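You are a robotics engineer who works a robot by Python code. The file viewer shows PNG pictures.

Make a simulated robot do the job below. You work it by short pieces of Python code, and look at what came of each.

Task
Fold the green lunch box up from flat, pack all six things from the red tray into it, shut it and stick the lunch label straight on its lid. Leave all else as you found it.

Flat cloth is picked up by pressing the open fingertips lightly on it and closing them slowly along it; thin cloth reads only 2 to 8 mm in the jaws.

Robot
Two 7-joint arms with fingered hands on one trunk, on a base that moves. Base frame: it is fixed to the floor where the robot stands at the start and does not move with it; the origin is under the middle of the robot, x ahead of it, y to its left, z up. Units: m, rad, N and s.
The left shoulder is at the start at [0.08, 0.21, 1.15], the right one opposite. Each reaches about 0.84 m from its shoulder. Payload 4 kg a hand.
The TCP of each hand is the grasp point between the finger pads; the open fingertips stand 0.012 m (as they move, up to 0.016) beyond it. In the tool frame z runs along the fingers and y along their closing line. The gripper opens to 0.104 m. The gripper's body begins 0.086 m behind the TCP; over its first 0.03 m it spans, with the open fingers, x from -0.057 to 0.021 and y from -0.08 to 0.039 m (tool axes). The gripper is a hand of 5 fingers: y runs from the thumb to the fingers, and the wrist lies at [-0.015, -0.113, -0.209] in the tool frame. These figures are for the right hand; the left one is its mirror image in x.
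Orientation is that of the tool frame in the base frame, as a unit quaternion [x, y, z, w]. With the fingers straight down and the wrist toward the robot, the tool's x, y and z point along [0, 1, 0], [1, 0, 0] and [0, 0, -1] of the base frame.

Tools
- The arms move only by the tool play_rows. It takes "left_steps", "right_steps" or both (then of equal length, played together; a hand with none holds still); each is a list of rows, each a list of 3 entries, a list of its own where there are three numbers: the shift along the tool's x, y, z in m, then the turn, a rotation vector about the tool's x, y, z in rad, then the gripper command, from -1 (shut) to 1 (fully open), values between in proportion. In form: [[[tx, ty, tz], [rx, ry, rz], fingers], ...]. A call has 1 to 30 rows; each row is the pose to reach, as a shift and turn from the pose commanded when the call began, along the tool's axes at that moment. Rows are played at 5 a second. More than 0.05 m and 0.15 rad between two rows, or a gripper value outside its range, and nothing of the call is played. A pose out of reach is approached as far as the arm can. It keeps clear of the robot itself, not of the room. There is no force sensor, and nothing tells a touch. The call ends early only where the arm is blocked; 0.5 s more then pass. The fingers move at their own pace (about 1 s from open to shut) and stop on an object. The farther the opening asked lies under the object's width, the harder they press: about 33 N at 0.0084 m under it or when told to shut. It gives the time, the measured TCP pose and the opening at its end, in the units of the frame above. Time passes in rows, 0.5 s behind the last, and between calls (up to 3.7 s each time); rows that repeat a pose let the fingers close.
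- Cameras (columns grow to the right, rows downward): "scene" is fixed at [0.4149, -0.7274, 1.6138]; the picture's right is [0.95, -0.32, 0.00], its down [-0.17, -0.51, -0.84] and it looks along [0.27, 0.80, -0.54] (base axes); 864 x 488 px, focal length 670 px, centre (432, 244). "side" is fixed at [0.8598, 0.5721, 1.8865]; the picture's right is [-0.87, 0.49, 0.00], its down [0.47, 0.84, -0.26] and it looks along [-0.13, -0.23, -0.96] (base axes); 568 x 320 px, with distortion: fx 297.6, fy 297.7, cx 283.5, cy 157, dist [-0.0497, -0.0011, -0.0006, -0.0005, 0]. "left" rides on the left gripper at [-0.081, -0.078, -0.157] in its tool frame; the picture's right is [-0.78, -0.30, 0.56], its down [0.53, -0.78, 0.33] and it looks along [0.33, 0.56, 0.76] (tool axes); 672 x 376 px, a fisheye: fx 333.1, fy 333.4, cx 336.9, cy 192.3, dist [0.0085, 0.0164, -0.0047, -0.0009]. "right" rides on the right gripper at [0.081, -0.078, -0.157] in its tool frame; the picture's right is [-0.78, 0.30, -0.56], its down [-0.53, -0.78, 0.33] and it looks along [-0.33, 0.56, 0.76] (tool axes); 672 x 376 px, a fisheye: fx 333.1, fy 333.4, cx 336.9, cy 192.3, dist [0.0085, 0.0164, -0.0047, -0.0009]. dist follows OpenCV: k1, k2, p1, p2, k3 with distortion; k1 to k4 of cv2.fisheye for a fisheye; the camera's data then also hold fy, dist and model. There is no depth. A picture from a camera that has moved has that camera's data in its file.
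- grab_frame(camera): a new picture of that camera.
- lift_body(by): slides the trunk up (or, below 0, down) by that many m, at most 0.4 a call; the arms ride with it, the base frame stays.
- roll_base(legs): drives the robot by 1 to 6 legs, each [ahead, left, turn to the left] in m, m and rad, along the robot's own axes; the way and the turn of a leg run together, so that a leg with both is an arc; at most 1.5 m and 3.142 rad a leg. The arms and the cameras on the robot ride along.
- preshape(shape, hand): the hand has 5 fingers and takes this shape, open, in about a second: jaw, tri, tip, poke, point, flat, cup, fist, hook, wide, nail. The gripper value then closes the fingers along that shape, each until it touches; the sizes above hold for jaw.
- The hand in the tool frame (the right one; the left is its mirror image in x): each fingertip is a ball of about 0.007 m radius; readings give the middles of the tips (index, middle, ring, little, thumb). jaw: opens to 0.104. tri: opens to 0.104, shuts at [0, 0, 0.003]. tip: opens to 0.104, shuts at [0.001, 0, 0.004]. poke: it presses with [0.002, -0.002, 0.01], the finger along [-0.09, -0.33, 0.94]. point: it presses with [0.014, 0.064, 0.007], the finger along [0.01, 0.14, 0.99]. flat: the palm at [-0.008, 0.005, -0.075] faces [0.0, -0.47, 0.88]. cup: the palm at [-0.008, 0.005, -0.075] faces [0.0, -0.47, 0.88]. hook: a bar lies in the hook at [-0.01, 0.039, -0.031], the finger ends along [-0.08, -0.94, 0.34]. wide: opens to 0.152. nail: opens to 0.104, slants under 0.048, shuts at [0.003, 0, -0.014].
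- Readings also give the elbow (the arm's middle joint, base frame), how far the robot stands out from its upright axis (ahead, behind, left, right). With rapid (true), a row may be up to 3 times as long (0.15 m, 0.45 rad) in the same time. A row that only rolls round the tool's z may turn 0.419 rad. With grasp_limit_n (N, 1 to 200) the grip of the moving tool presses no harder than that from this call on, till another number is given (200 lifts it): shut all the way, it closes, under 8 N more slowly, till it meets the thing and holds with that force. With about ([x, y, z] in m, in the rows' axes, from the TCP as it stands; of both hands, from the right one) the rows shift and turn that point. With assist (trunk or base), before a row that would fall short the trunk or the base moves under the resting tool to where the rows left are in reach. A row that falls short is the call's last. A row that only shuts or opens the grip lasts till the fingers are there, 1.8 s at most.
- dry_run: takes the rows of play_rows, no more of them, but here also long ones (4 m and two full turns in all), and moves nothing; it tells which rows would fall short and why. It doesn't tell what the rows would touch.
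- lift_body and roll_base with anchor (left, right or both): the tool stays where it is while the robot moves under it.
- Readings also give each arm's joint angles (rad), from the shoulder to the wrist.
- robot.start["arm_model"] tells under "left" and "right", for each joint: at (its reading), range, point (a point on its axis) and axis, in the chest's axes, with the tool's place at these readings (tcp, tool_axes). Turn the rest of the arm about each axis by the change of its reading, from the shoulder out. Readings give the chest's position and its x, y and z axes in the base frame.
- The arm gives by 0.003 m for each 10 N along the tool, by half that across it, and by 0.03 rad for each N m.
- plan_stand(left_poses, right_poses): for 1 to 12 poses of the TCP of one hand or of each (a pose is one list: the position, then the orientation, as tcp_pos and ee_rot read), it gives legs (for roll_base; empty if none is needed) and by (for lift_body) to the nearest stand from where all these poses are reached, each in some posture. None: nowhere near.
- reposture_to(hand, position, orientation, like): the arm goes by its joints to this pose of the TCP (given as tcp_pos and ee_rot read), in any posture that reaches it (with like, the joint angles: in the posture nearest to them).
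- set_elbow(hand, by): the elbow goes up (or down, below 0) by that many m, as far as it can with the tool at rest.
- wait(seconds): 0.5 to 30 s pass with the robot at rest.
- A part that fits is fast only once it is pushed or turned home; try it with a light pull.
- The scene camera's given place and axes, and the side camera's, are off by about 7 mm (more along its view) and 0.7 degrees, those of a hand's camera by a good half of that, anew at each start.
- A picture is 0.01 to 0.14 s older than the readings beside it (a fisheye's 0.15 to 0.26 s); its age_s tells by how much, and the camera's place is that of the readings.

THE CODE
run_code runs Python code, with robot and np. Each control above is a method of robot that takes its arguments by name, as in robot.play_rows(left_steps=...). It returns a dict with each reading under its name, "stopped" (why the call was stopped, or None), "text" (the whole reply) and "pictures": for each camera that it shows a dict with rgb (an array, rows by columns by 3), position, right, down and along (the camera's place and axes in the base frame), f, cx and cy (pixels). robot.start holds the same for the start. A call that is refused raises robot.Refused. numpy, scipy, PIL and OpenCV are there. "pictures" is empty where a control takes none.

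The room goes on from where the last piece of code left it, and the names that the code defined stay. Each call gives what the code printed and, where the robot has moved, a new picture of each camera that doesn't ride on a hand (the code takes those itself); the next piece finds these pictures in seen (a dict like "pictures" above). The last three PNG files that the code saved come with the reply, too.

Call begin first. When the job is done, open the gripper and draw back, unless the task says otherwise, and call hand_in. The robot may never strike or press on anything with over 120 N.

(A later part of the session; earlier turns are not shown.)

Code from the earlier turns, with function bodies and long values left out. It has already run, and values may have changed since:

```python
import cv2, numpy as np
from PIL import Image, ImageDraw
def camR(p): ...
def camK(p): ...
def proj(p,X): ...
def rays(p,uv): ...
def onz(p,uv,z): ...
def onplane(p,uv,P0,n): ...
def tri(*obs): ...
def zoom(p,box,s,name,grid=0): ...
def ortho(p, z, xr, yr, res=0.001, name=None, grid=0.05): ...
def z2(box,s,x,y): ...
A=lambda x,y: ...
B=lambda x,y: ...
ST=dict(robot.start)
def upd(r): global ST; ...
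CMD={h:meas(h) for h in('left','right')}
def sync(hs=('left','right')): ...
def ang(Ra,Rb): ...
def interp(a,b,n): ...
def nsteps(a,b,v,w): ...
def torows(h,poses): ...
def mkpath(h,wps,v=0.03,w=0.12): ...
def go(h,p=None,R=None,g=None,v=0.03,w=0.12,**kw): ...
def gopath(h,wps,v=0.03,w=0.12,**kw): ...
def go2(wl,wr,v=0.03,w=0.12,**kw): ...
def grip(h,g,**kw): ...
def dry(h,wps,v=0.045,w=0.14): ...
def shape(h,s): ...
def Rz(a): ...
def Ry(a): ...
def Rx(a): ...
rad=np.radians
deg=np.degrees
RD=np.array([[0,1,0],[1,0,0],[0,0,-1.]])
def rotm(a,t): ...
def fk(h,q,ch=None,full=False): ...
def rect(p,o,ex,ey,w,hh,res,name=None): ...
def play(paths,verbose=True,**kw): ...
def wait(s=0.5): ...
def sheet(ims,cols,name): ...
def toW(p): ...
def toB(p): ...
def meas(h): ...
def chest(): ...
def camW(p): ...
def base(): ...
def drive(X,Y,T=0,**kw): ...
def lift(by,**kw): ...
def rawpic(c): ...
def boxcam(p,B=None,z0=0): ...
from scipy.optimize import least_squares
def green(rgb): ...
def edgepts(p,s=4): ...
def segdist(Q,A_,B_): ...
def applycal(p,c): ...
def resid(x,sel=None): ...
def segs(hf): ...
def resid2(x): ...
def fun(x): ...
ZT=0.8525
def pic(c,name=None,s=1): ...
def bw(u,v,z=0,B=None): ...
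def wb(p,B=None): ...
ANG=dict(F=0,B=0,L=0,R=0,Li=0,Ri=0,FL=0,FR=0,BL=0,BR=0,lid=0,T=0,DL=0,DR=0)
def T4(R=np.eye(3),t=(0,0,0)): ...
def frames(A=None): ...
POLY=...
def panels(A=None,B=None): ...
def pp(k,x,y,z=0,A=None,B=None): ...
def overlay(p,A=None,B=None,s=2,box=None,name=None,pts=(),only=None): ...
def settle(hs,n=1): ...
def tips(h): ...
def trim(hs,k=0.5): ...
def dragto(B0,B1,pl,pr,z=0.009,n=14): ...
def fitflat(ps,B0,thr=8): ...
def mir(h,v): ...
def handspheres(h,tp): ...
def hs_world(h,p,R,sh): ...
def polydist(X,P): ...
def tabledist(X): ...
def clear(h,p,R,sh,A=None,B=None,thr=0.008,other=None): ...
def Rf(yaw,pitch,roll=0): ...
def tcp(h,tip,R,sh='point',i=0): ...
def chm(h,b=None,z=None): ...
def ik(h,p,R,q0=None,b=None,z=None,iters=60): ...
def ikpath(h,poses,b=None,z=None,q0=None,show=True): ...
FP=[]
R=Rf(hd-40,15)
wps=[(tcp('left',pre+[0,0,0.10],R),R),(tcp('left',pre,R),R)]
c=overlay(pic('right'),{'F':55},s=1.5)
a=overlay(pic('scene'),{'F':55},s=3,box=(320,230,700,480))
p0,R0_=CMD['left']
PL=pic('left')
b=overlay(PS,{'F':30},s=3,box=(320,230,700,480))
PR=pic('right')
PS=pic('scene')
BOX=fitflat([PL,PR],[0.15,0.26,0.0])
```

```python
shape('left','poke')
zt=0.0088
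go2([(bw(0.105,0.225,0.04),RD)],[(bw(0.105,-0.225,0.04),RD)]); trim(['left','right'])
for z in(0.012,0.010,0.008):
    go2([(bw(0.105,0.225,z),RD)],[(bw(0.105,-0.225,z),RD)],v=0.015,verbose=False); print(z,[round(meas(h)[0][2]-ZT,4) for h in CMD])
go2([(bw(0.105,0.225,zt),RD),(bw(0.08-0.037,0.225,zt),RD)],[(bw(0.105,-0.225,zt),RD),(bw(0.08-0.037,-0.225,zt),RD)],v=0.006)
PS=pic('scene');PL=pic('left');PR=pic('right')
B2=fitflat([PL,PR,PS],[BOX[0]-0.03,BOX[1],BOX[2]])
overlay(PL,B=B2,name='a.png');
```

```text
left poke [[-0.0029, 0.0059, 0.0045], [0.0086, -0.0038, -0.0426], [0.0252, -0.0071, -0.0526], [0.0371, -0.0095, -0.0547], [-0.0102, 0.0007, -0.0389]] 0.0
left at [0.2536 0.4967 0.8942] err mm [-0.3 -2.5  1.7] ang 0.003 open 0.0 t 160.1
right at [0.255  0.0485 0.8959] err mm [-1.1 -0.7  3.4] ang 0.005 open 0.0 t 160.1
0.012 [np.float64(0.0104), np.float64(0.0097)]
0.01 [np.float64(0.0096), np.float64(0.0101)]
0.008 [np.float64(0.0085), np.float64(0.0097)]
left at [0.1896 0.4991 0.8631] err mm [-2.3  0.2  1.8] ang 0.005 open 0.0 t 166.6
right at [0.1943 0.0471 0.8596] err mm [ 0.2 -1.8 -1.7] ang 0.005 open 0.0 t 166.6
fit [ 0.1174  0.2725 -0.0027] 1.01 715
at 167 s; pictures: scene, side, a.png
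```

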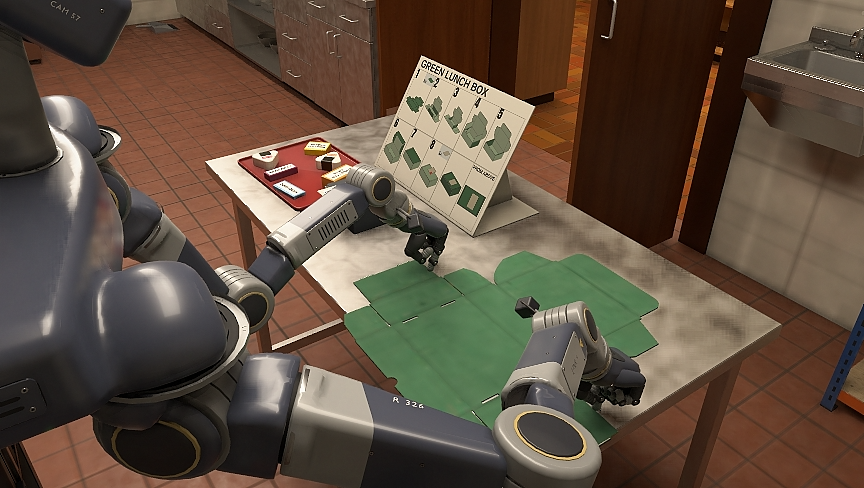

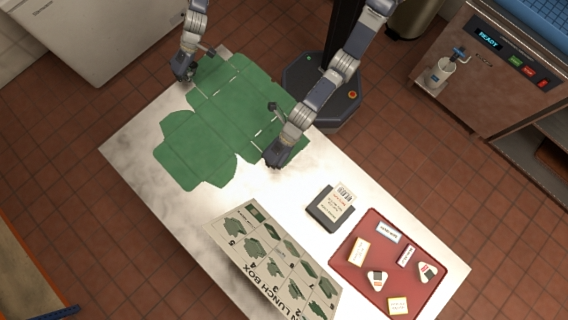

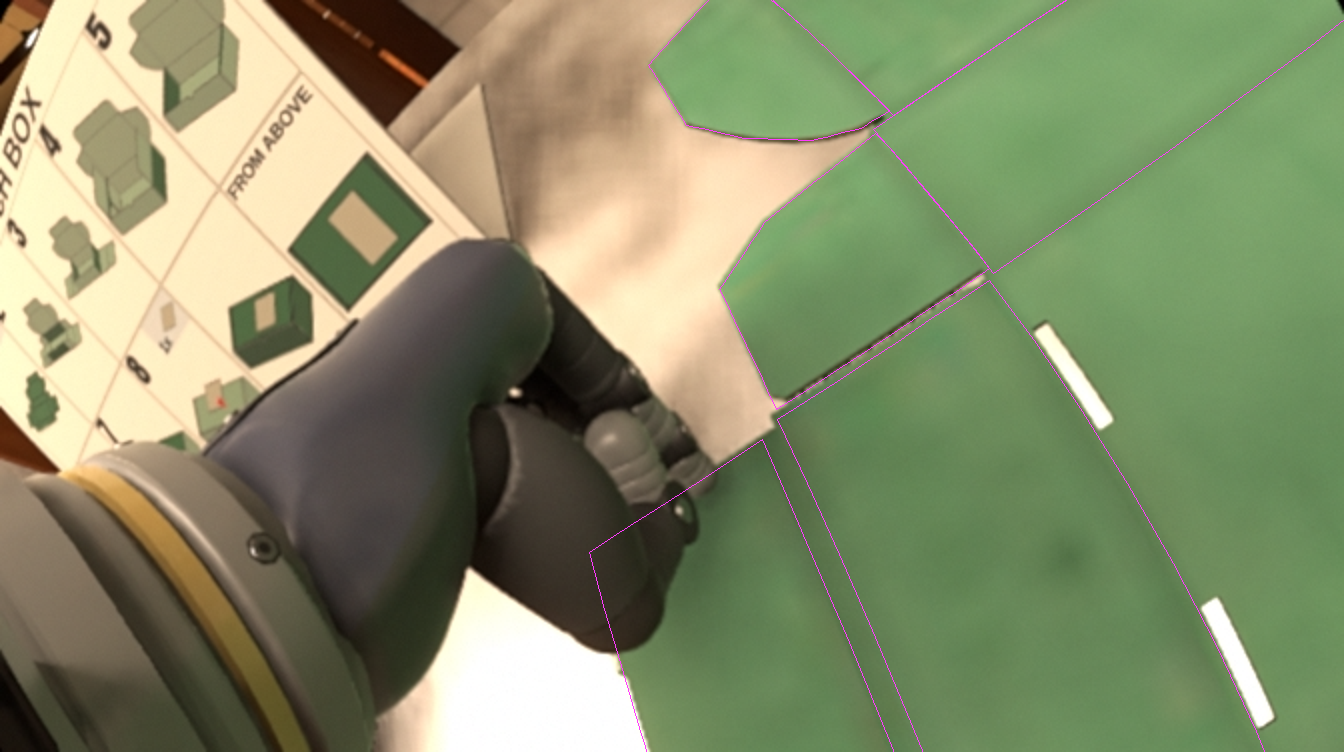

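```python
BOX=B2
go2([(CMD['left'][0]+[0.005,0,0.03],),(bw(-0.08,0.2,0.15),RD)],[(CMD['right'][0]+[0.005,0,0.03],),(bw(0,-0.12,0.10),Rz(rad(45))@RD)])
shape('right','jaw'); shape('left','point')
RHo=Rz(rad(85))@RD
go('right',bw(-0.025,-0.01,0.04),RHo); trim('right')
for z in(0.014,0.011,0.008,0.005):
    go('right',bw(-0.025,-0.01,z),v=0.012,verbose=False); print(z,round(meas('right')[0][2]-ZT,4),np.array([wb(t) for t in tips('right')]).round(4).tolist())
print(ST['right_joint angles'])
overlay(pic('left'),name='a.png');
```

```text
left at [0.036  0.4738 1.0047] err mm [-2.   1.1  2.2] ang 0.003 open 0.0 t 169.0
right at [0.1171 0.1509 0.9492] err mm [ 0.  -1.6 -3.3] ang 0.006 open 0.0 t 169.0
right jaw [[0.0062, 0.0569, 0.0027], [-0.011, 0.0525, 0.0051], [-0.026, 0.0527, 0.001], [-0.0446, 0.0484, -0.015], [-0.0001, -0.0559, 0.0034]] 0.0935
left point [[-0.0139, 0.067, -0.0021], [0.0082, -0.0079, -0.0522], [0.0251, -0.01, -0.06], [0.0384, -0.0108, -0.0611], [-0.0183, 0.0347, -0.0281]] 0.0
right at [0.0938 0.2641 0.8911] err mm [ 1.5  1.6 -1.4] ang 0.004 open 0.0953 t 174.0
0.014 0.0136 [[-0.0255, 0.0487, 0.0112], [-0.0087, 0.0478, 0.009], [0.0077, 0.0471, 0.0135], [0.024, 0.0441, 0.0323], [-0.03, -0.068, 0.013]]
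0.011 0.0124 [[-0.023, 0.0477, 0.0104], [-0.0056, 0.048, 0.0082], [0.0101, 0.0461, 0.0127], [0.0264, 0.043, 0.0316], [-0.0276, -0.069, 0.0115]]
0.008 0.0101 [[-0.0242, 0.0473, 0.0085], [-0.0069, 0.0479, 0.0085], [0.009, 0.0456, 0.0109], [0.0252, 0.0423, 0.0297], [-0.0292, -0.0712, 0.0085]]
0.005 0.0114 [[-0.0252, 0.0486, 0.0103], [-0.0079, 0.0482, 0.0093], [0.008, 0.0469, 0.0127], [0.0241, 0.0434, 0.0316], [-0.0296, -0.0698, 0.0093]]
[0.288, 1.22, -1.532, 1.009, 1.766, -0.96, -0.948]
at 179 s; pictures: scene, side, a.png
```

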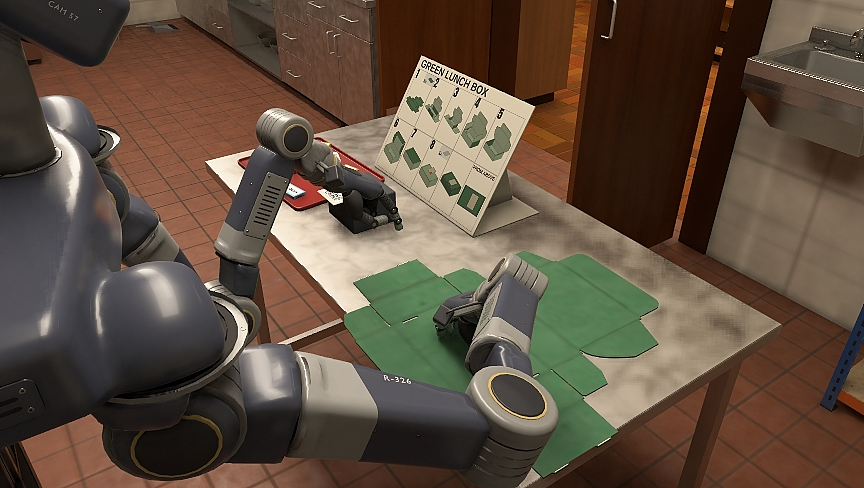

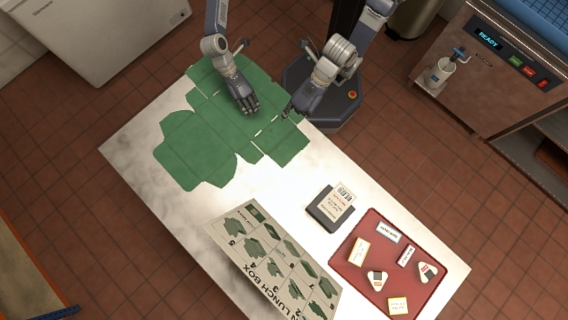

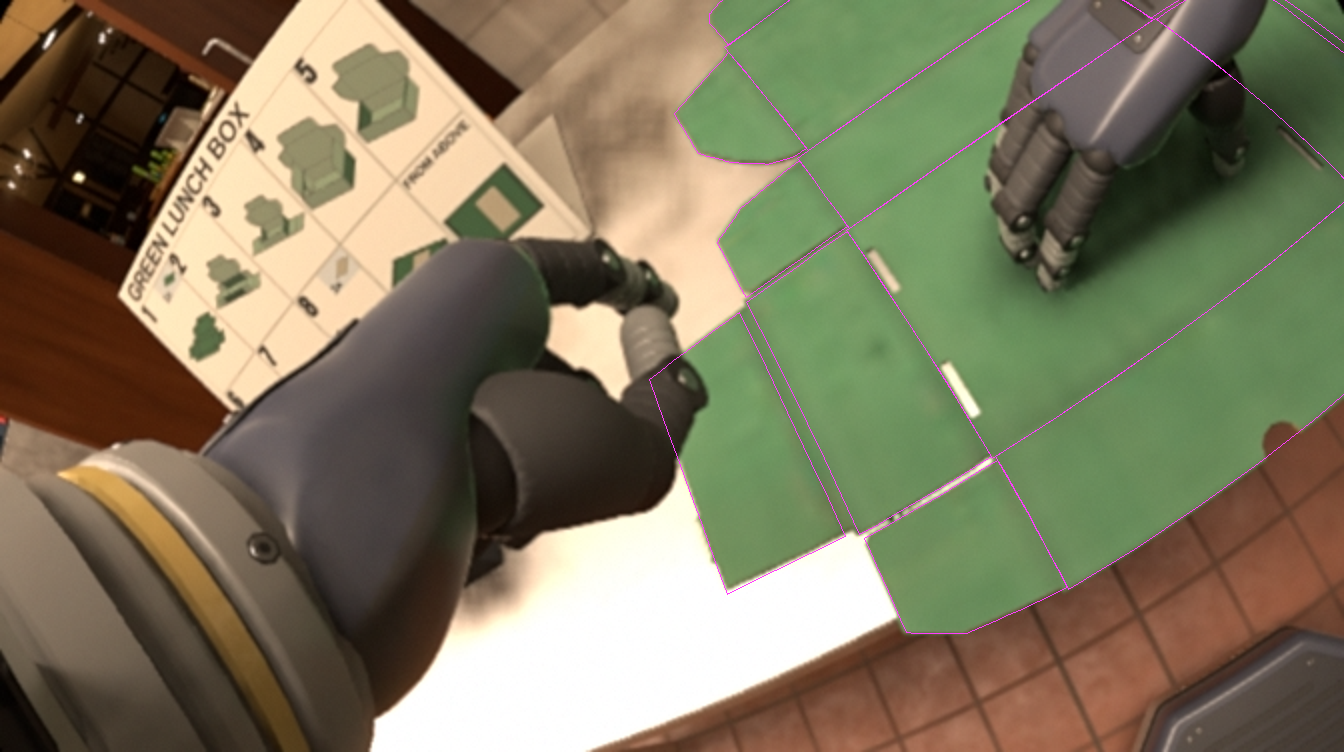

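```python
hd=deg(BOX[2])
def fpath(angs,vv=0.03,yaw=-35,r=0.056):
    out=[]
    for a in angs:
        R=Rf(hd+yaw,np.interp(a,[0,60,130],[15,28,45])); tp_=pp('F',r,-vv,-0.008-np.interp(a,[0,50,90],[0.007,0.006,0]),{'F':a}); out.append((tcp('left',tp_,R),R))
    return out
FP=fpath(range(0,111,10))
for a,(p,R) in zip(range(0,111,10),FP): print(a,clear('left',p,R,'point',{'F':a},other=('right',*meas('right'),'jaw')),' R:',clear('right',*meas('right'),'jaw',{'F':a}))
R=FP[0][1]; pre=pp('F',0.11,-0.06,-0.03)
gopath('left',[(tcp('left',pre+[0,0,0.10],R),R),(tcp('left',pre,R),R)]); trim('left')
go('left',tcp('left',pp('F',0.057,-0.03,-0.024),R),R,v=0.015)
gopath('left',FP[:5],v=0.012); wait(0.5); print(meas('right')[0]-CMD['right'][0])
overlay(pic('scene'),{'F':40},s=3,box=(320,230,700,480),name='a.png'); overlay(pic('right'),{'F':40},name='b.png');
```

```text
0 F:f0m -8 | table:f0t 7  R: base:tht 0 | table:tht 2
10 F:f0m -8  R: base:tht 0 | table:tht 2
20 F:f0m -7  R: base:tht 0 | table:tht 2
30 F:f0m -6  R: base:tht 0 | table:tht 2
40 F:f0m -4  R: base:tht 0 | table:tht 2
50 F:f0m -2  R: base:tht 0 | table:tht 2
60 F:f0m 0  R: base:tht 0 | table:tht 2
70 F:f0m 1  R: base:tht 0 | table:tht 2
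80 F:f0t 1  R: base:tht 0 | table:tht 2
90 F:f0t 0  R: base:tht 0 | table:tht 2
100 F:f0t 0  R: base:tht 0 | table:tht 2
110 F:f0t 0 | OTHER:f0m 5  R: base:tht 0 | table:tht 2
left at [-0.0973  0.374   0.7782] err mm [2.5 4.6 2.1] ang 0.004 open 0.0 t 184.4
left at [-0.0487  0.3378  0.7817] err mm [-1.9 -1.4 -0.4] ang 0.005 open 0.0 t 187.2
left at [-0.0495  0.3443  0.8359] err mm [-2.2  1.4 -2.3] ang 0.005 open 0.0959 t 189.2
[0.0025 0.0003 0.0056]
at 190 s; pictures: scene, side, a.png, b.png
```

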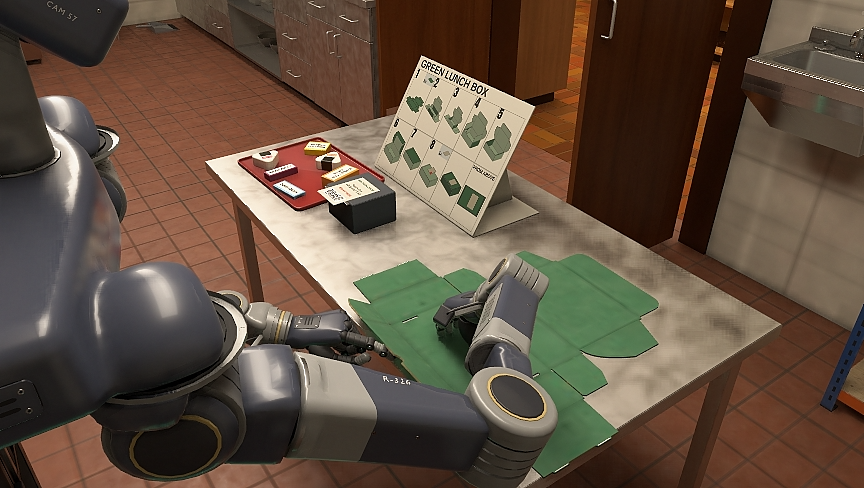

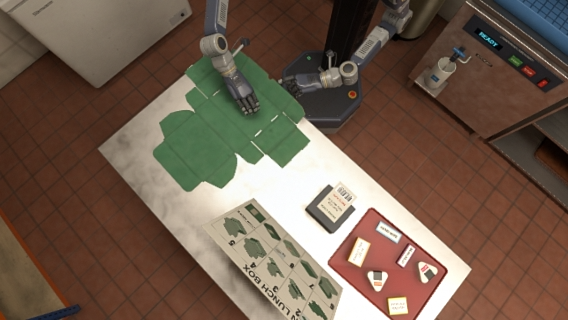

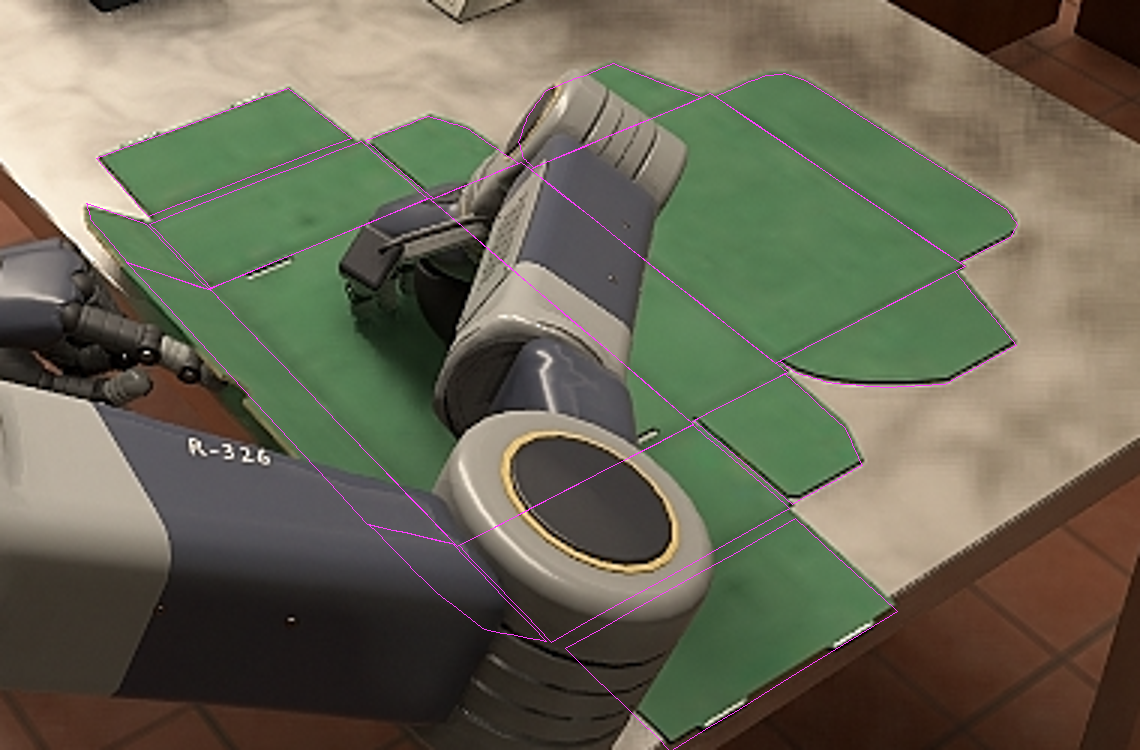

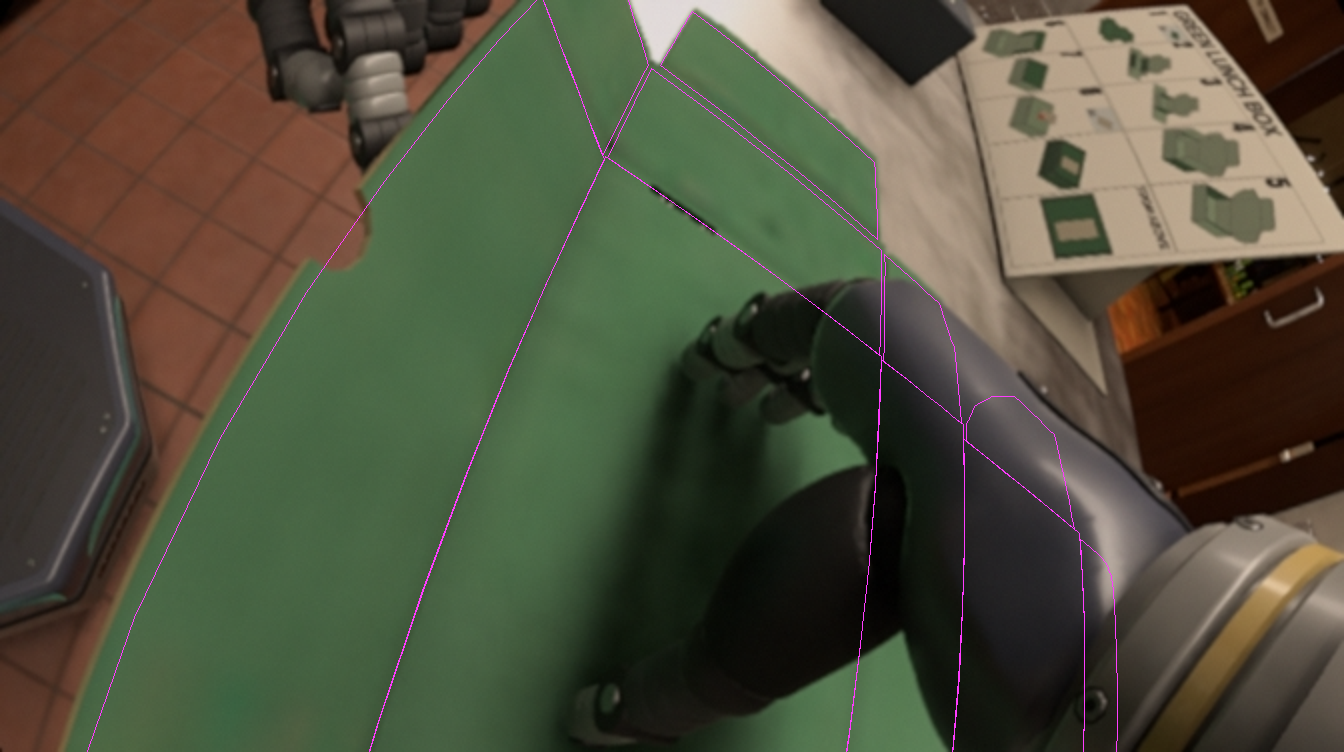

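```python
gopath('left',FP[5:],v=0.012); wait(1.0); print(meas('right')[0]-CMD['right'][0])
a=overlay(pic('scene'),{'F':110},s=2,box=(300,230,700,480)); a2=overlay(pic('right'),{'F':110},s=1.2)
p0,R0_=CMD['left']
gopath('left',[FP[-2],FP[-3],(FP[-3][0]+[-0.07,0.03,0.02],FP[-3][1])],v=0.015); wait(1.0)
PS=pic('scene'); PR=pic('right')
b=overlay(PS,{'F':70},s=2,box=(300,230,700,480)); b2=overlay(PR,{'F':70},s=1.2)
sheet([a,a2,b,b2],2,'a.png')
```

```text
left at [0.0065 0.3474 0.8822] err mm [-2.5 -0.6 -2. ] ang 0.009 open 0.0 t 194.7
[0.0026 0.0009 0.0042]
left at [-0.0805  0.3751  0.901 ] err mm [-1.7 -1.7  1. ] ang 0.005 open 0.096 t 198.2
at 200 s; pictures: scene, side, a.png
```

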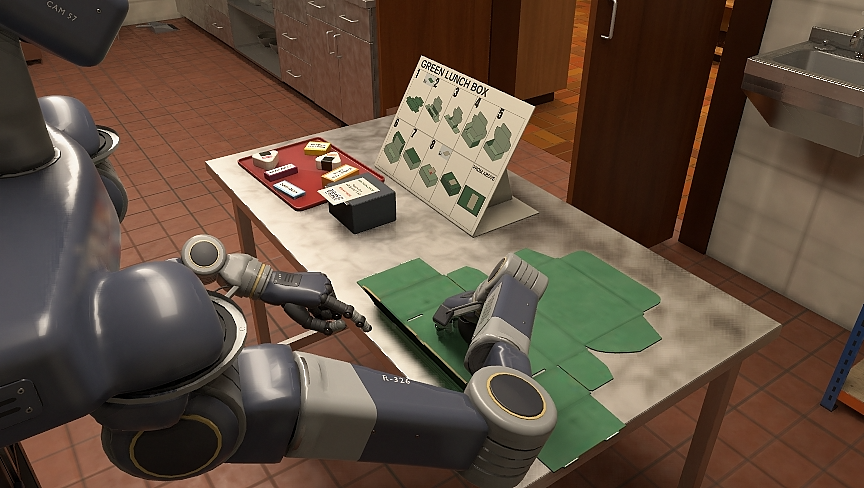

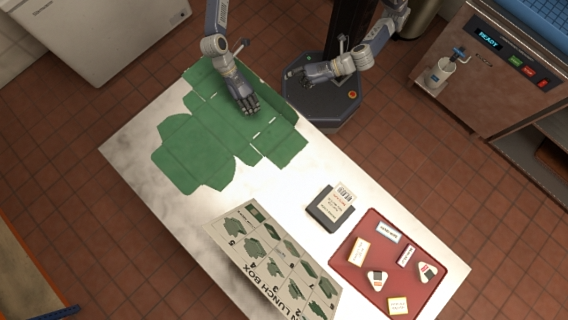

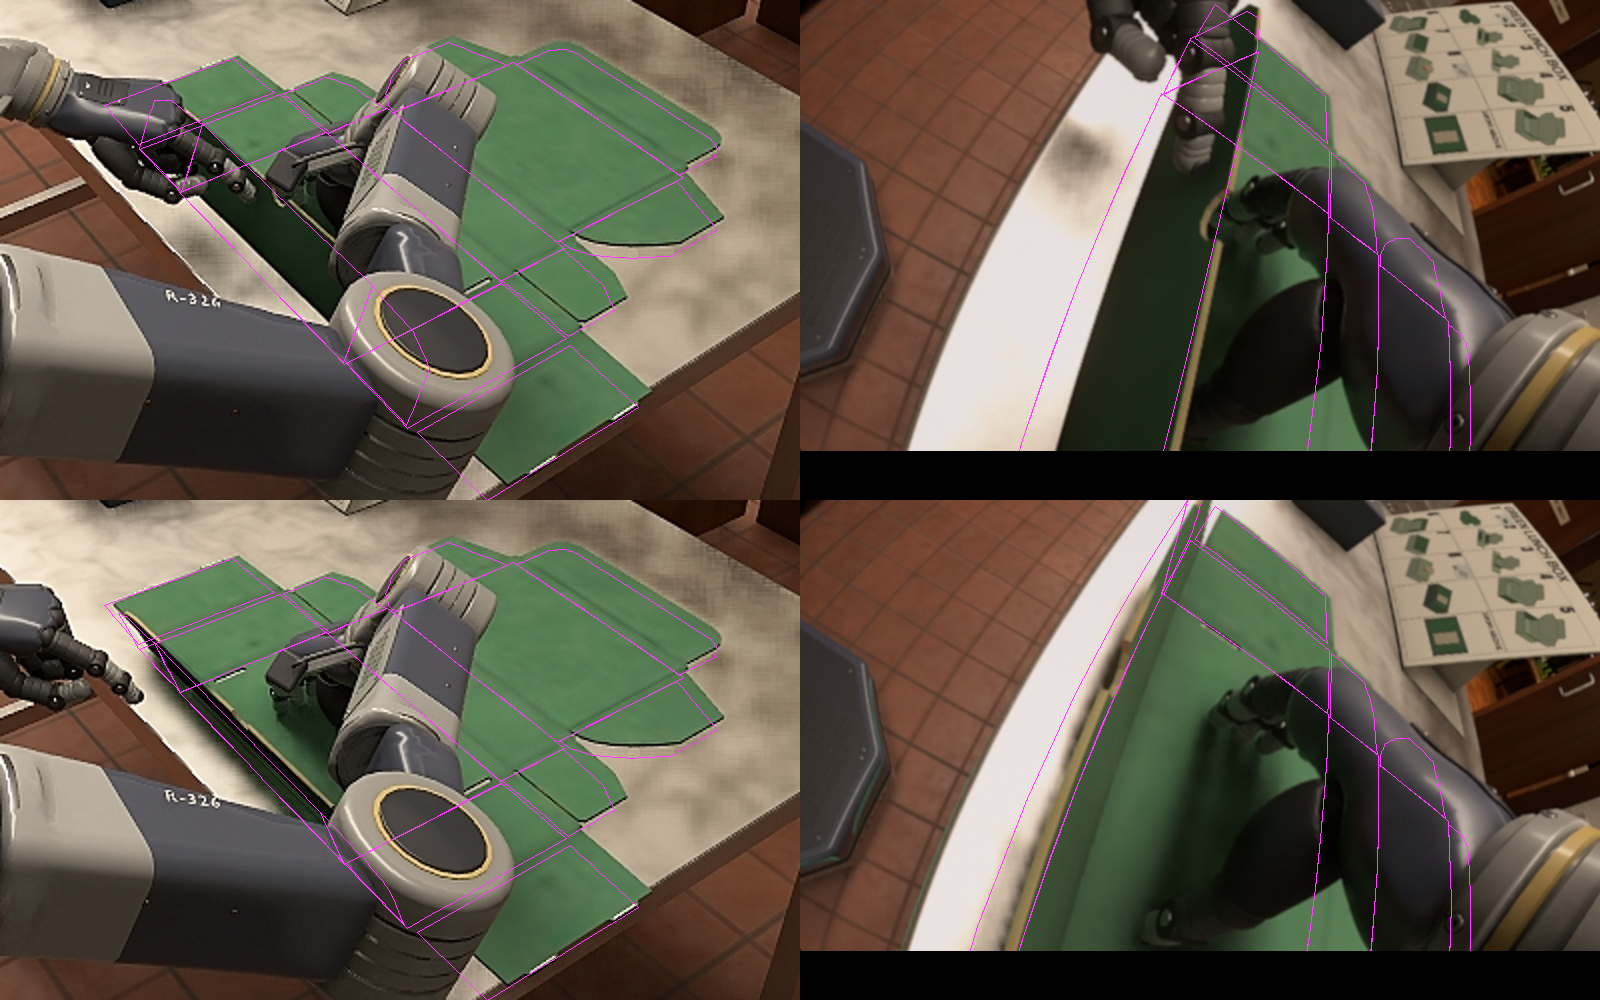

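```python
from scipy.ndimage import map_coordinates, gaussian_filter
def robot_spheres():
    out=[]
    for h in('left','right'):
        p,R=meas(h); S,_=hs_world(h,p,R,mir(h,ST[h+'_fingertips'])); S[:,3]+=0.003; out.append(S)
        _,_,pts,_=fk(h,ST[h+'_joint angles'],chm(h),True)
        for a,b in((pts[1],pts[3]),(pts[3],pts[5])): out.append(np.c_[np.linspace(a,b,12),np.full(12,0.062)])
    return np.concatenate(out)
_pic=pic
def pic(c,name=None,s=1):
    p=_pic(c,name,s); p['occ']=robot_spheres(); return p
HINGE={'F':3,'B':3,'lid':3,'L':3,'R':3,'Li':3,'Ri':3,'T':7,'FL':4,'FR':4,'BL':4,'BR':4,'DL':6,'DR':6}
def edge_samples(A):
    A={**ANG,**(A or {})}; E=[]
    for k,P in POLY.items():
        P=np.array(P,float)
        for i in range(len(P)):
            if k=='base': continue
            if HINGE[k]==i and abs(A[k])<35: continue
            if k in('F','B') and i in(0,2): continue
            if k=='B' and i==1: continue
            if k=='lid': continue
            if k in('L','R') and i==1 and A[k+'i']<35: continue
            a,b=P[i],P[(i+1)%len(P)]; L=np.linalg.norm(b-a); n=max(1,int(L/0.008))
            for t in (np.arange(n)+.5)/n: E.append((k,a+(b-a)*t,(b-a)/L))
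    for su in(1,-1):
        for sv in(1,-1):
            for v in(0.114,0.1195):
                for u in(0.032,0.042,0.052): E.append(('base',np.array([su*u,sv*v]),np.array([1.,0])))
            for u in(0.025,0.058): E.append(('base',np.array([su*u,sv*0.117]),np.array([0,1.])))
    return E
def E_world(E,A,B,off=0):
    F=frames(A); W=T4(Rz(B[2]),(B[0],B[1],ZT)); M={k:W@F[k] for k in F}
    return np.array([(M[k]@np.r_[q+off*t,0,1])[:3] for k,q,t in E])
def visible(p,X,A,B):
    o=p['position']; d=X-o; L=np.linalg.norm(d,axis=1); d=d/L[:,None]; ok=(d@p['along'])>0.2
    for k,P in panels(A,B).items():
        n=np.cross(P[1]-P[0],P[2]-P[1]); n/=np.linalg.norm(n); t=((P[0]-o)@n)/(d@n+1e-12); Y=o+d*t[:,None]
        ok&=~((t>0)&(t<L-0.005)&(abs((X-P[0])@n)>0.0015)&(polydist(Y,P)<0.0))
    if 'occ' in p:
        S=p['occ']; S=S[np.linalg.norm(S[:,:3]-o,axis=1)>S[:,3]+0.012]; t=d@(S[:,:3]-o).T; d2=((S[:,:3]-o)**2).sum(1)-t*t
        ok&=~((t>0)&(t<L[:,None]+0.005)&(d2<S[:,3]**2)).any(1)
    uv=proj(p,X); H,W=p['rgb'].shape[:2]
    return ok&(uv[:,0]>4)&(uv[:,0]<W-5)&(uv[:,1]>4)&(uv[:,1]<H-5)
def track(ps,free=(),A=None,B=None,pose=True,wins=(0.014,0.009,0.006,0.004,0.003),commit=True):
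    global BOX
    A={**ANG,**(A or {})}; B=list(BOX if B is None else B); free=list(free)
    ims=[np.sqrt(gaussian_filter(p['rgb'].astype(float),(0.6,0.6,0))) for p in ps]
    for win in wins:
        E=edge_samples(A); X=E_world(E,A,B); X2=E_world(E,A,B,0.002); obs=[]
        for p,im in zip(ps,ims):
            ok=visible(p,X,A,B); idx=np.where(ok)[0]
            if len(idx)==0: continue
            uv=proj(p,X[idx]); tg=proj(p,X2[idx])-uv; tg/=np.linalg.norm(tg,axis=1,keepdims=True)+1e-9; nr=np.c_[-tg[:,1],tg[:,0]]
            pxm=p['f']/np.linalg.norm(X[idx]-p['position'],axis=1); ts=np.linspace(-1,1,41)[None]*np.maximum(win*pxm,2)[:,None]
            def samp(o_):
                return sum(np.stack([map_coordinates(im[...,c],[uv[:,1,None]+(ts+o_)*nr[:,1,None]+s*tg[:,1,None],uv[:,0,None]+(ts+o_)*nr[:,0,None]+s*tg[:,0,None]],order=1,mode='nearest') for c in range(3)],-1) for s in(-1.5,0,1.5))/3
            G=np.linalg.norm(samp(0.8)-samp(-0.8),axis=2); Gw=np.minimum(G,2.0+0.1*G)*np.exp(-np.linspace(-1,1,41)**2*0.7); j=Gw.argmax(1); ii=np.arange(len(idx)); good=G[ii,j]>0.5
            obs.append((p,idx[good],(uv+nr*ts[ii,j][:,None])[good],nr[good],pxm[good]))
        z0=np.r_[B,[rad(A[k]) for k in free]]
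        def f(z):
            Xn=E_world(E,{**A,**{k:deg(v) for k,v in zip(free,z[3:])}},z[:3] if pose else B)
            return np.concatenate([((proj(p,Xn[i])-m)*n).sum(1)/(np.maximum(s*0.001,0.7)) for p,i,m,n,s in obs if len(i)]+[(z-z0)*np.r_[30,30,5,[2]*len(free)]])
        s=least_squares(f,z0,loss='cauchy',f_scale=max(1.2,win*250),x_scale=0.01,max_nfev=8)
        if pose: B=list(s.x[:3])
        A.update({k:float(deg(v)) for k,v in zip(free,s.x[3:])})
    print('BOX',np.round(B,4),{k:round(A[k],1) for k in free},'res',np.median(abs(s.fun)).round(2),[len(o[1]) for o in obs])
    if commit: BOX=B; ANG.update(A)
    return A,B
def look(cs=('left','right','scene','side')): return {c:pic(c) for c in cs}
SB=(320,130,740,488)
def show(P,name='a.png',cs=('left','right','scene','side'),ov=True):
    ims=[]
    for c in cs:
        box={'scene':SB,'side':(130,20,340,199)}.get(c); s={'scene':800/420,'side':800/210}.get(c,800/672)
        ims.append(overlay(P[c],s=s,box=box,only=None if ov else ()))
    hs=[max(i.height for i in ims[k:k+2]) for k in range(0,len(ims),2)]; S=Image.new('RGB',(800*min(2,len(ims)),sum(hs)))
    for k,i in enumerate(ims): S.paste(i,((k%2)*800,sum(hs[:k//2])))
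    S.save(name)
P=look(); track(list(P.values()),['F'],{'F':73},[BOX[0]+0.008,BOX[1],0.02]); show(P)
```

```text
BOX [0.1316 0.2736 0.017 ] {'F': 63.9} res 0.29 [126, 128, 249, 314]
at 201 s; pictures: a.png
```

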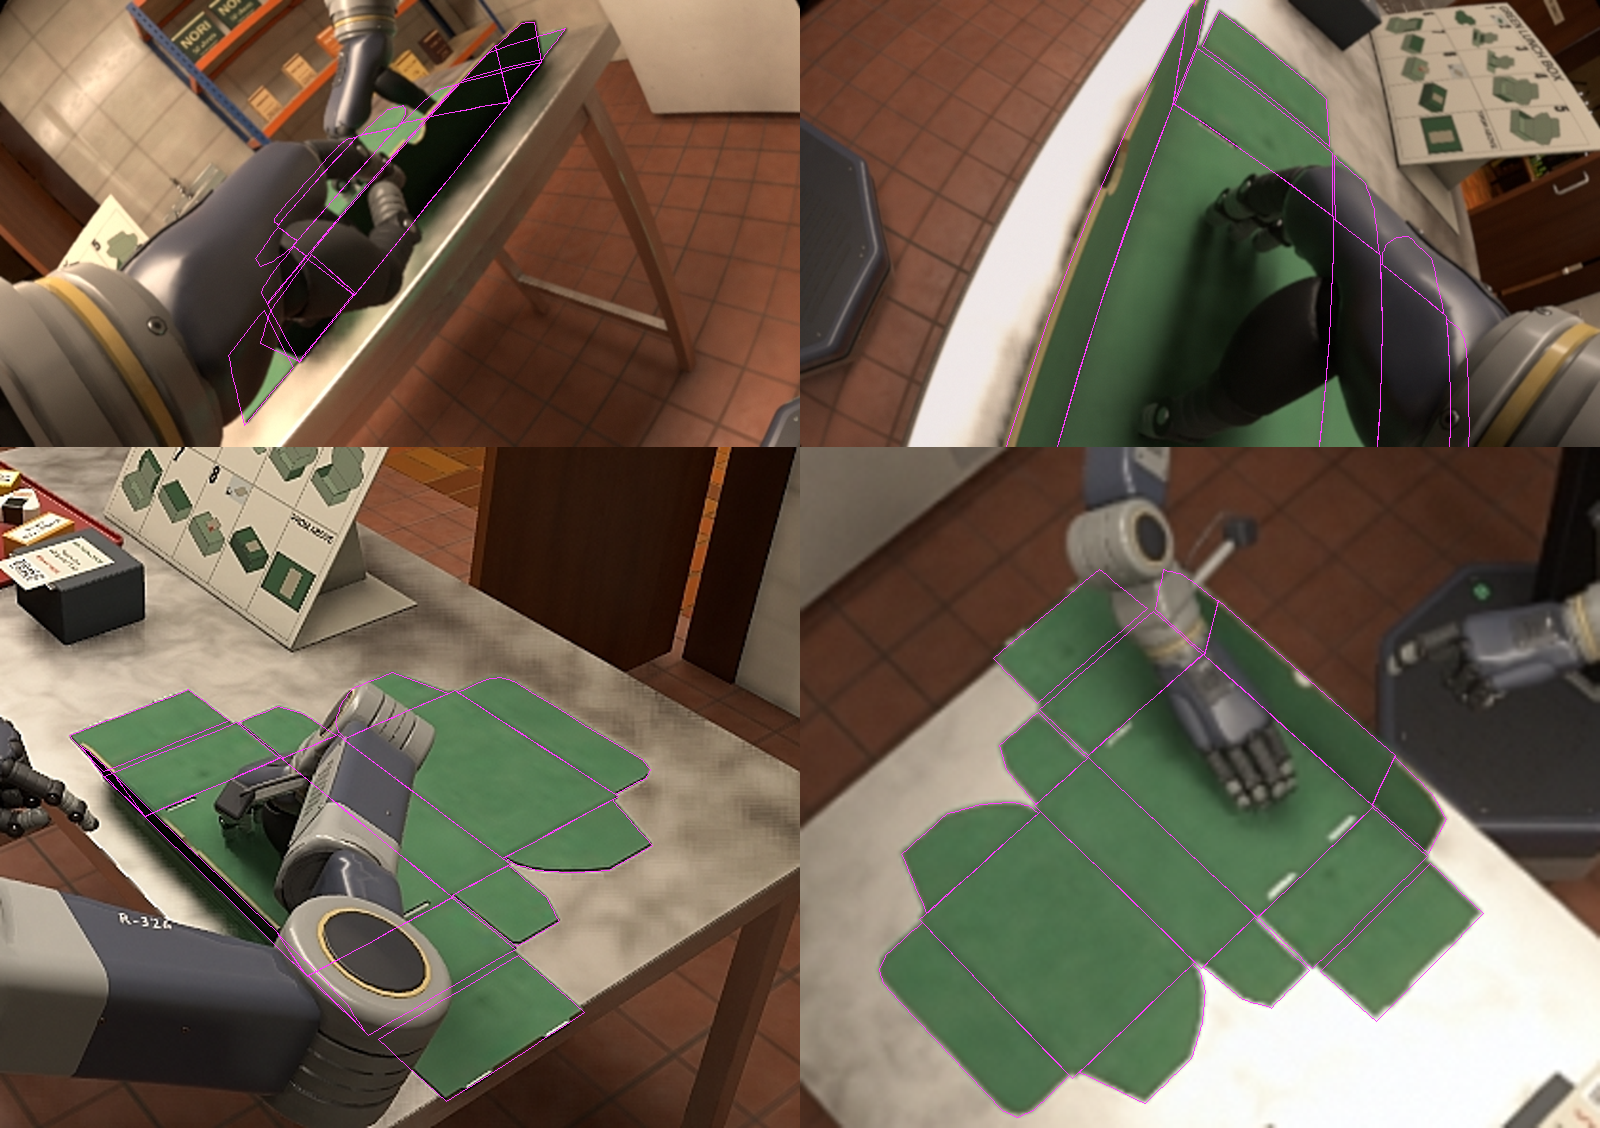

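```python
hd=deg(BOX[2])
go('right',CMD['right'][0]+[0,0,0.02],v=0.012,verbose=False)
RHo=Rz(rad(hd+90))@RD
go('right',bw(0.008,0.0,0.025),RHo,verbose=False); trim('right'); go('right',bw(0.008,0.0,0.002),v=0.008)
angs=list(range(55,123,6)); FP=fpath(angs,vv=0.022,r=0.058)
for a,(p,R) in list(zip(angs,FP))[::2]+[(angs[-1],FP[-1])]: print(a,clear('left',p,R,'point',{'F':a},other=('right',*meas('right'),'jaw')),' R:',clear('right',*meas('right'),'jaw',{'F':a}))
gopath('left',FP,v=0.012); wait(0.5)
P=look(); track(list(P.values()),['F'],{'F':116},[BOX[0]+0.004,BOX[1],BOX[2]]); show(P)
gopath('left',[FP[-3],FP[-5],FP[-7],(FP[-7][0]+[-0.07,0.03,0.02],FP[-7][1])],v=0.015); wait(1.0)
P=look(); track(list(P.values()),['F'],{'F':85}); show(P,'b.png')
```

```text
right at [0.1407 0.2742 0.8623] err mm [1.1 0.5 7.8] ang 0.025 open 0.0955 t 206.1
55 F:f0m 0  R: base:tht -2 | table:tht 0
67 F:f0t 1  R: base:tht -2 | table:tht 0
79 F:f0t 1  R: base:tht -2 | table:tht 0
91 F:f0t 0  R: base:tht -2 | table:tht 0
103 F:f0t 0  R: base:tht -2 | table:tht 0
115 F:f0t 0  R: base:tht -2 | table:tht 0
121 F:f0t 0  R: base:tht -2 | table:tht 0
left at [0.0305 0.3385 0.8861] err mm [-1.9 -1.3  0.6] ang 0.007 open 0.096 t 210.6
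BOX [0.1309 0.2744 0.0141] {'F': 121.1} res 0.3 [104, 97, 183, 326]
left at [-0.0747  0.3656  0.8972] err mm [-3.5 -1.3 -2.6] ang 0.002 open 0.0002 t 215.9
BOX [0.1323 0.2738 0.0157] {'F': 88.7} res 0.24 [100, 121, 239, 328]
at 217 s; pictures: scene, side, a.png, b.png
```

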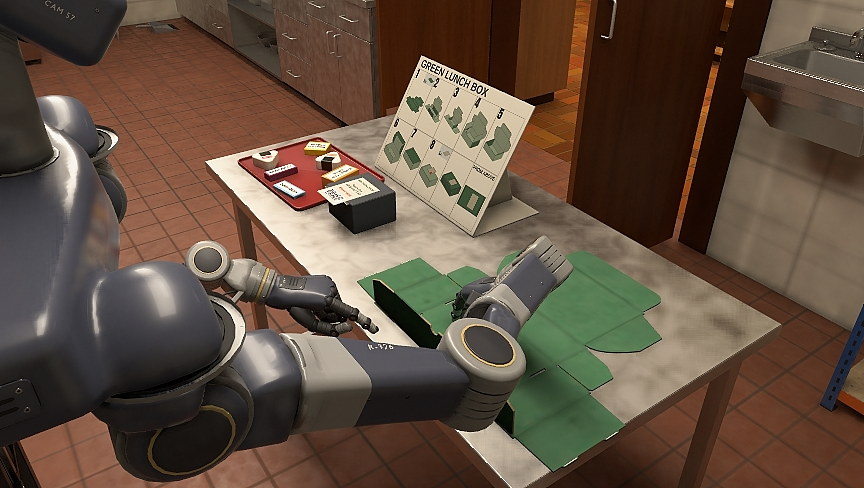

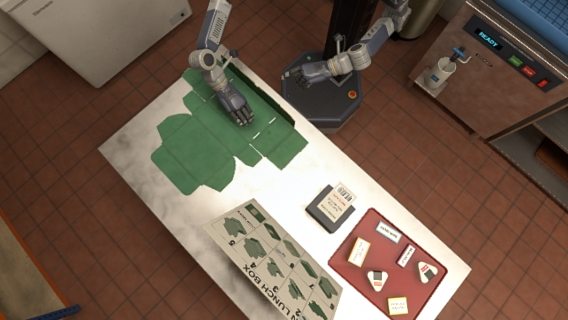

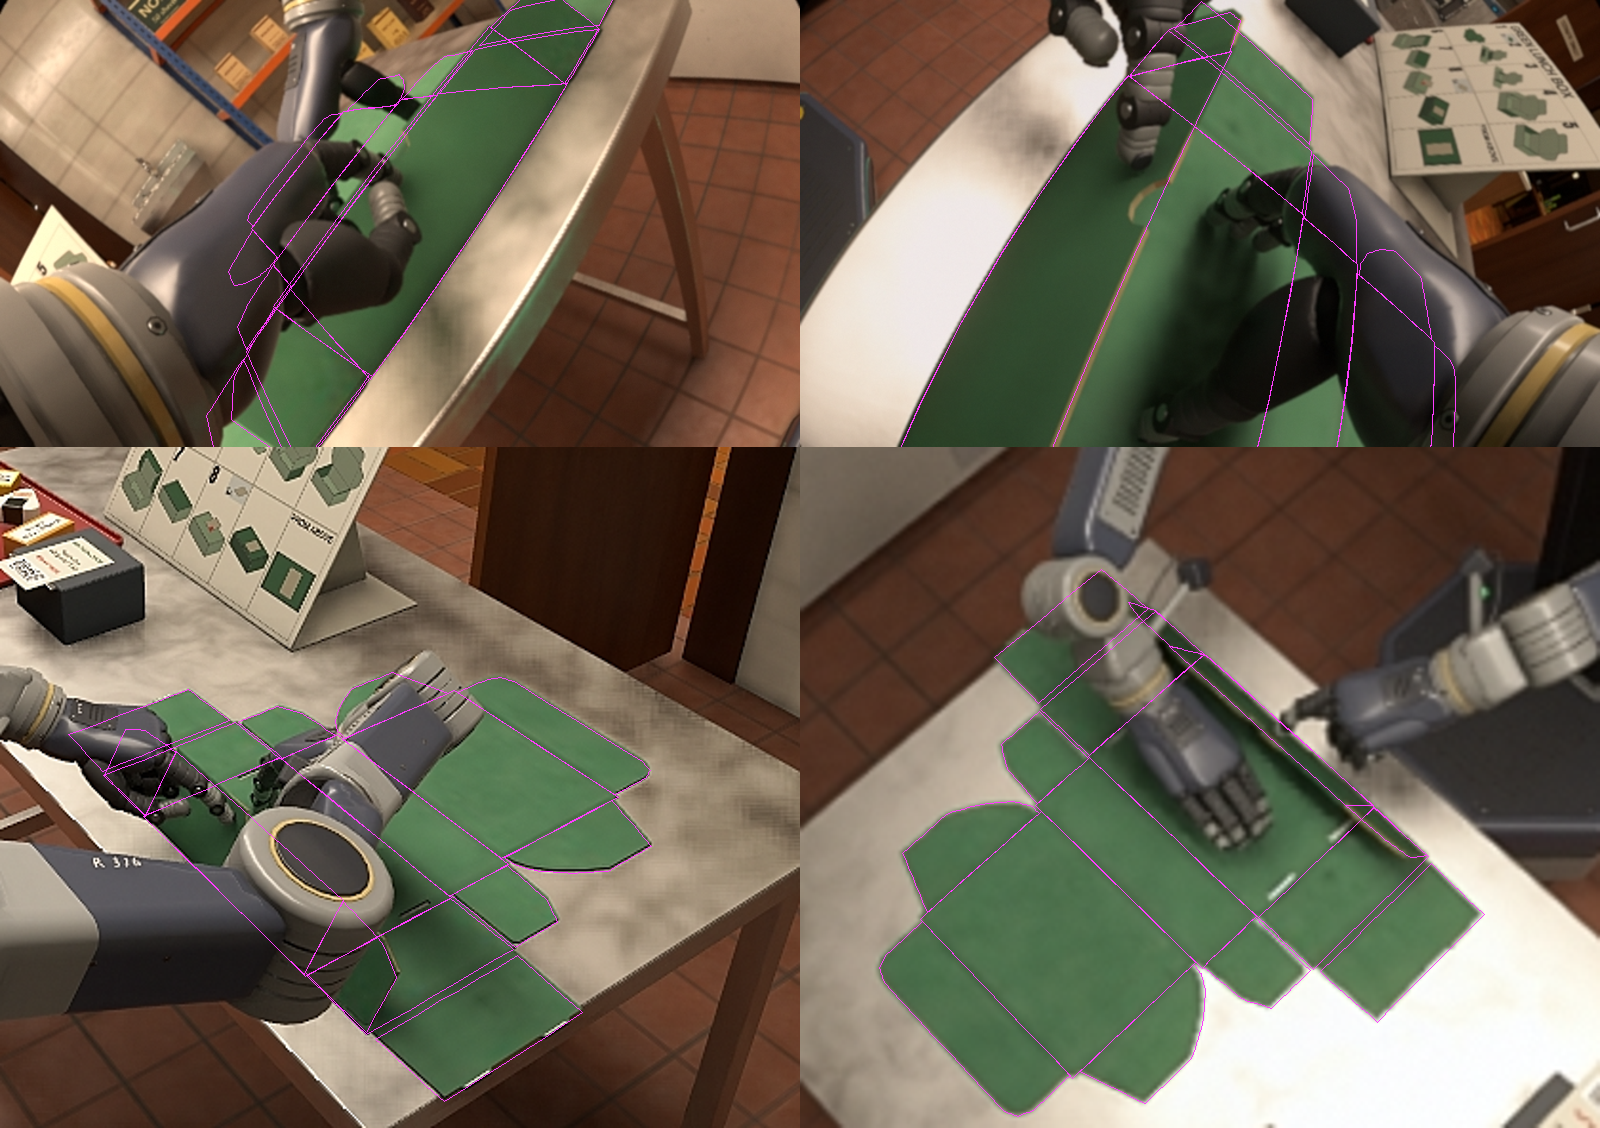

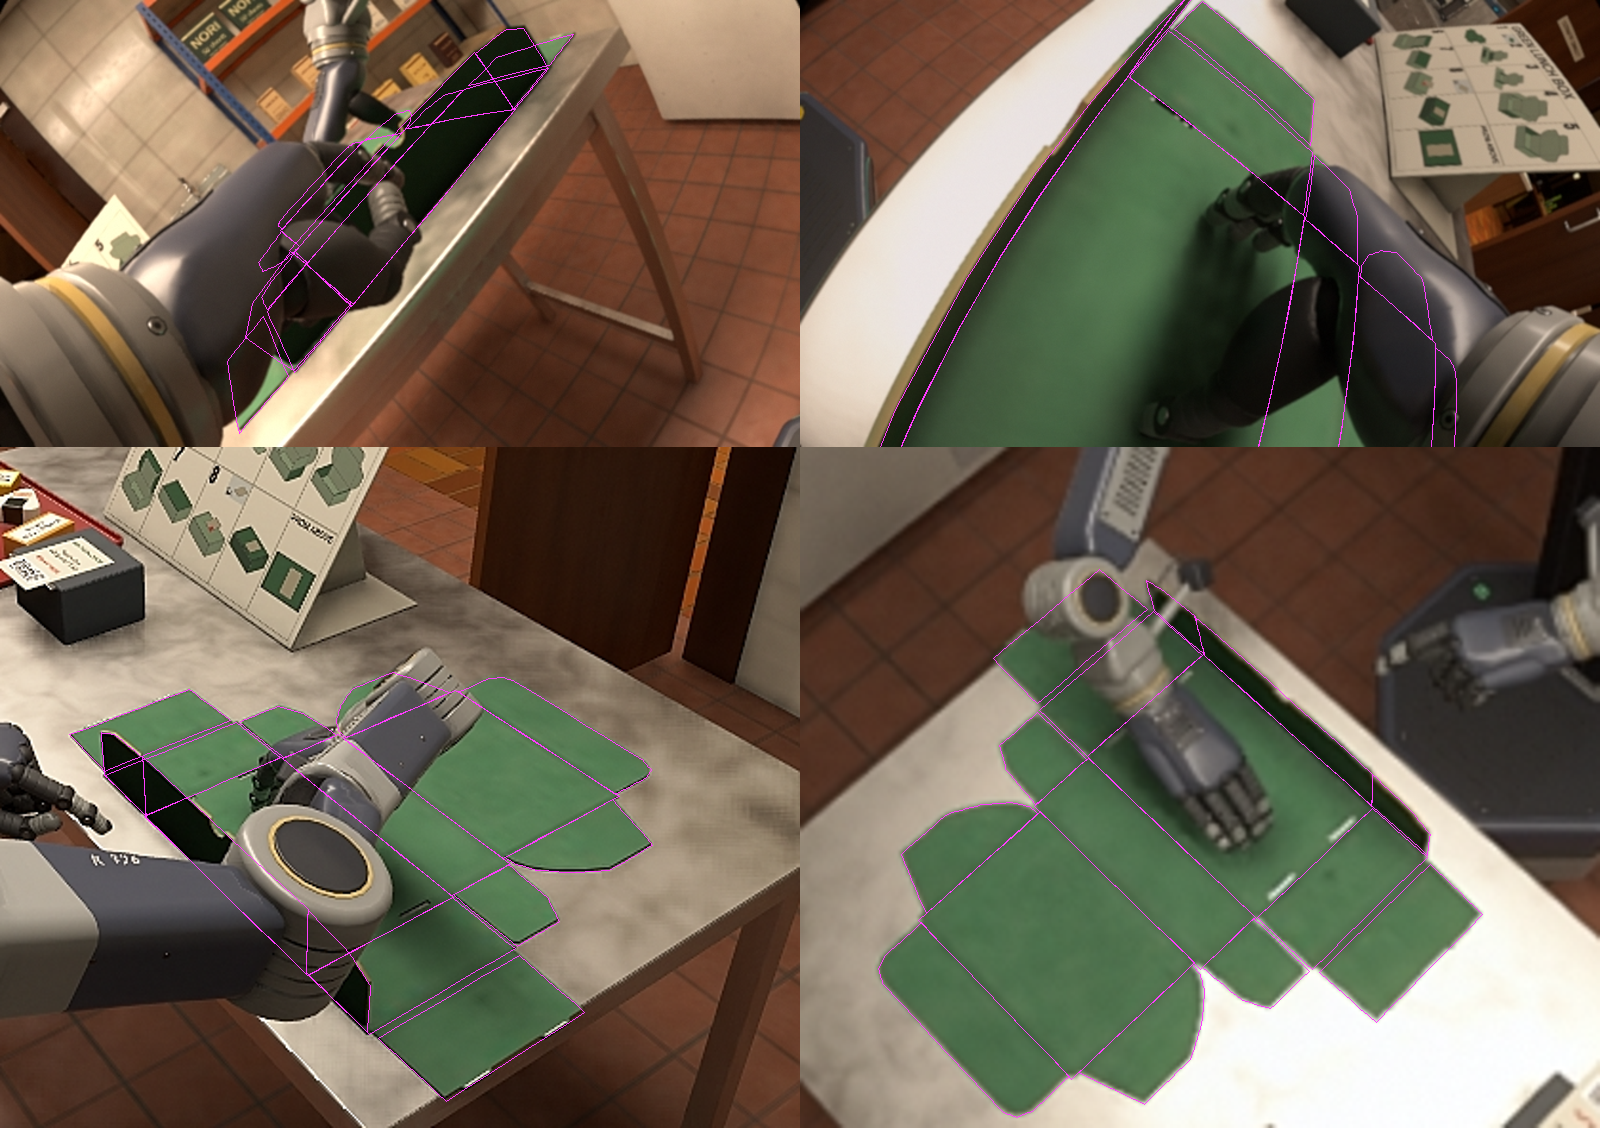

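```python
gopath('right',[(CMD['right'][0]+[0,0,0.02],),(CMD['right'][0]+[0,-0.02,0.12],),((0.05,-0.08,1.02),Rz(rad(15))@RD)])
gopath('left',[(CMD['left'][0]+[0,0,0.08],),(bw(-0.08,0.05,0.14),Rz(BOX[2])@RD)])
shape('left','jaw'); shape('right','point')
drive(-0.41,0.22,0)
Rg=Rz(BOX[2])@RD
go('left',bw(-0.081,0.05,0.11),Rg,g=-0.3); trim('left')
go('left',bw(-0.081,0.05,0.052),v=0.015); print(np.array([wb(t) for t in tips('left')]))
P=look(); track(list(P.values()),['F']); show(P)
```

```text
right at [ 0.0488 -0.0796  1.0172] err mm [-1.2  0.4 -2.8] ang 0.004 open 0.0959 t 223.3
left at [0.0495 0.3231 0.9933] err mm [-2.   0.5  0.8] ang 0.005 open 0.0002 t 226.0
left jaw [[-0.0061, 0.0549, 0.0042], [0.0114, 0.0494, 0.004], [0.0282, 0.054, 0.0018], [0.0424, 0.0472, -0.0135], [-0.0015, -0.0572, 0.0021]] 0.0947
right point [[0.014, 0.0644, -0.0007], [-0.0094, -0.0062, -0.0545], [-0.0255, -0.0104, -0.0588], [-0.0374, -0.0099, -0.0616], [0.018, 0.0325, -0.0266]] 0.0
base [-0.4057  0.2255  0.0005] None
left at [0.0512 0.3217 0.9615] err mm [ 0.6 -0.9 -1. ] ang 0.009 open 0.0571 t 231.9
left at [0.0488 0.323  0.9051] err mm [-1.8  0.4  0.6] ang 0.003 open 0.0349 t 234.8
[[-0.0576  0.0442  0.0486]
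 [-0.0578  0.0625  0.0488]
 [-0.0571  0.0785  0.0529]
 [-0.0546  0.0924  0.0649]
 [-0.1082  0.0505  0.0492]]
BOX [0.1319 0.2732 0.0119] {'F': 87.8} res 0.29 [138, 158, 217, 357]
at 235 s; pictures: scene, side, a.png
```

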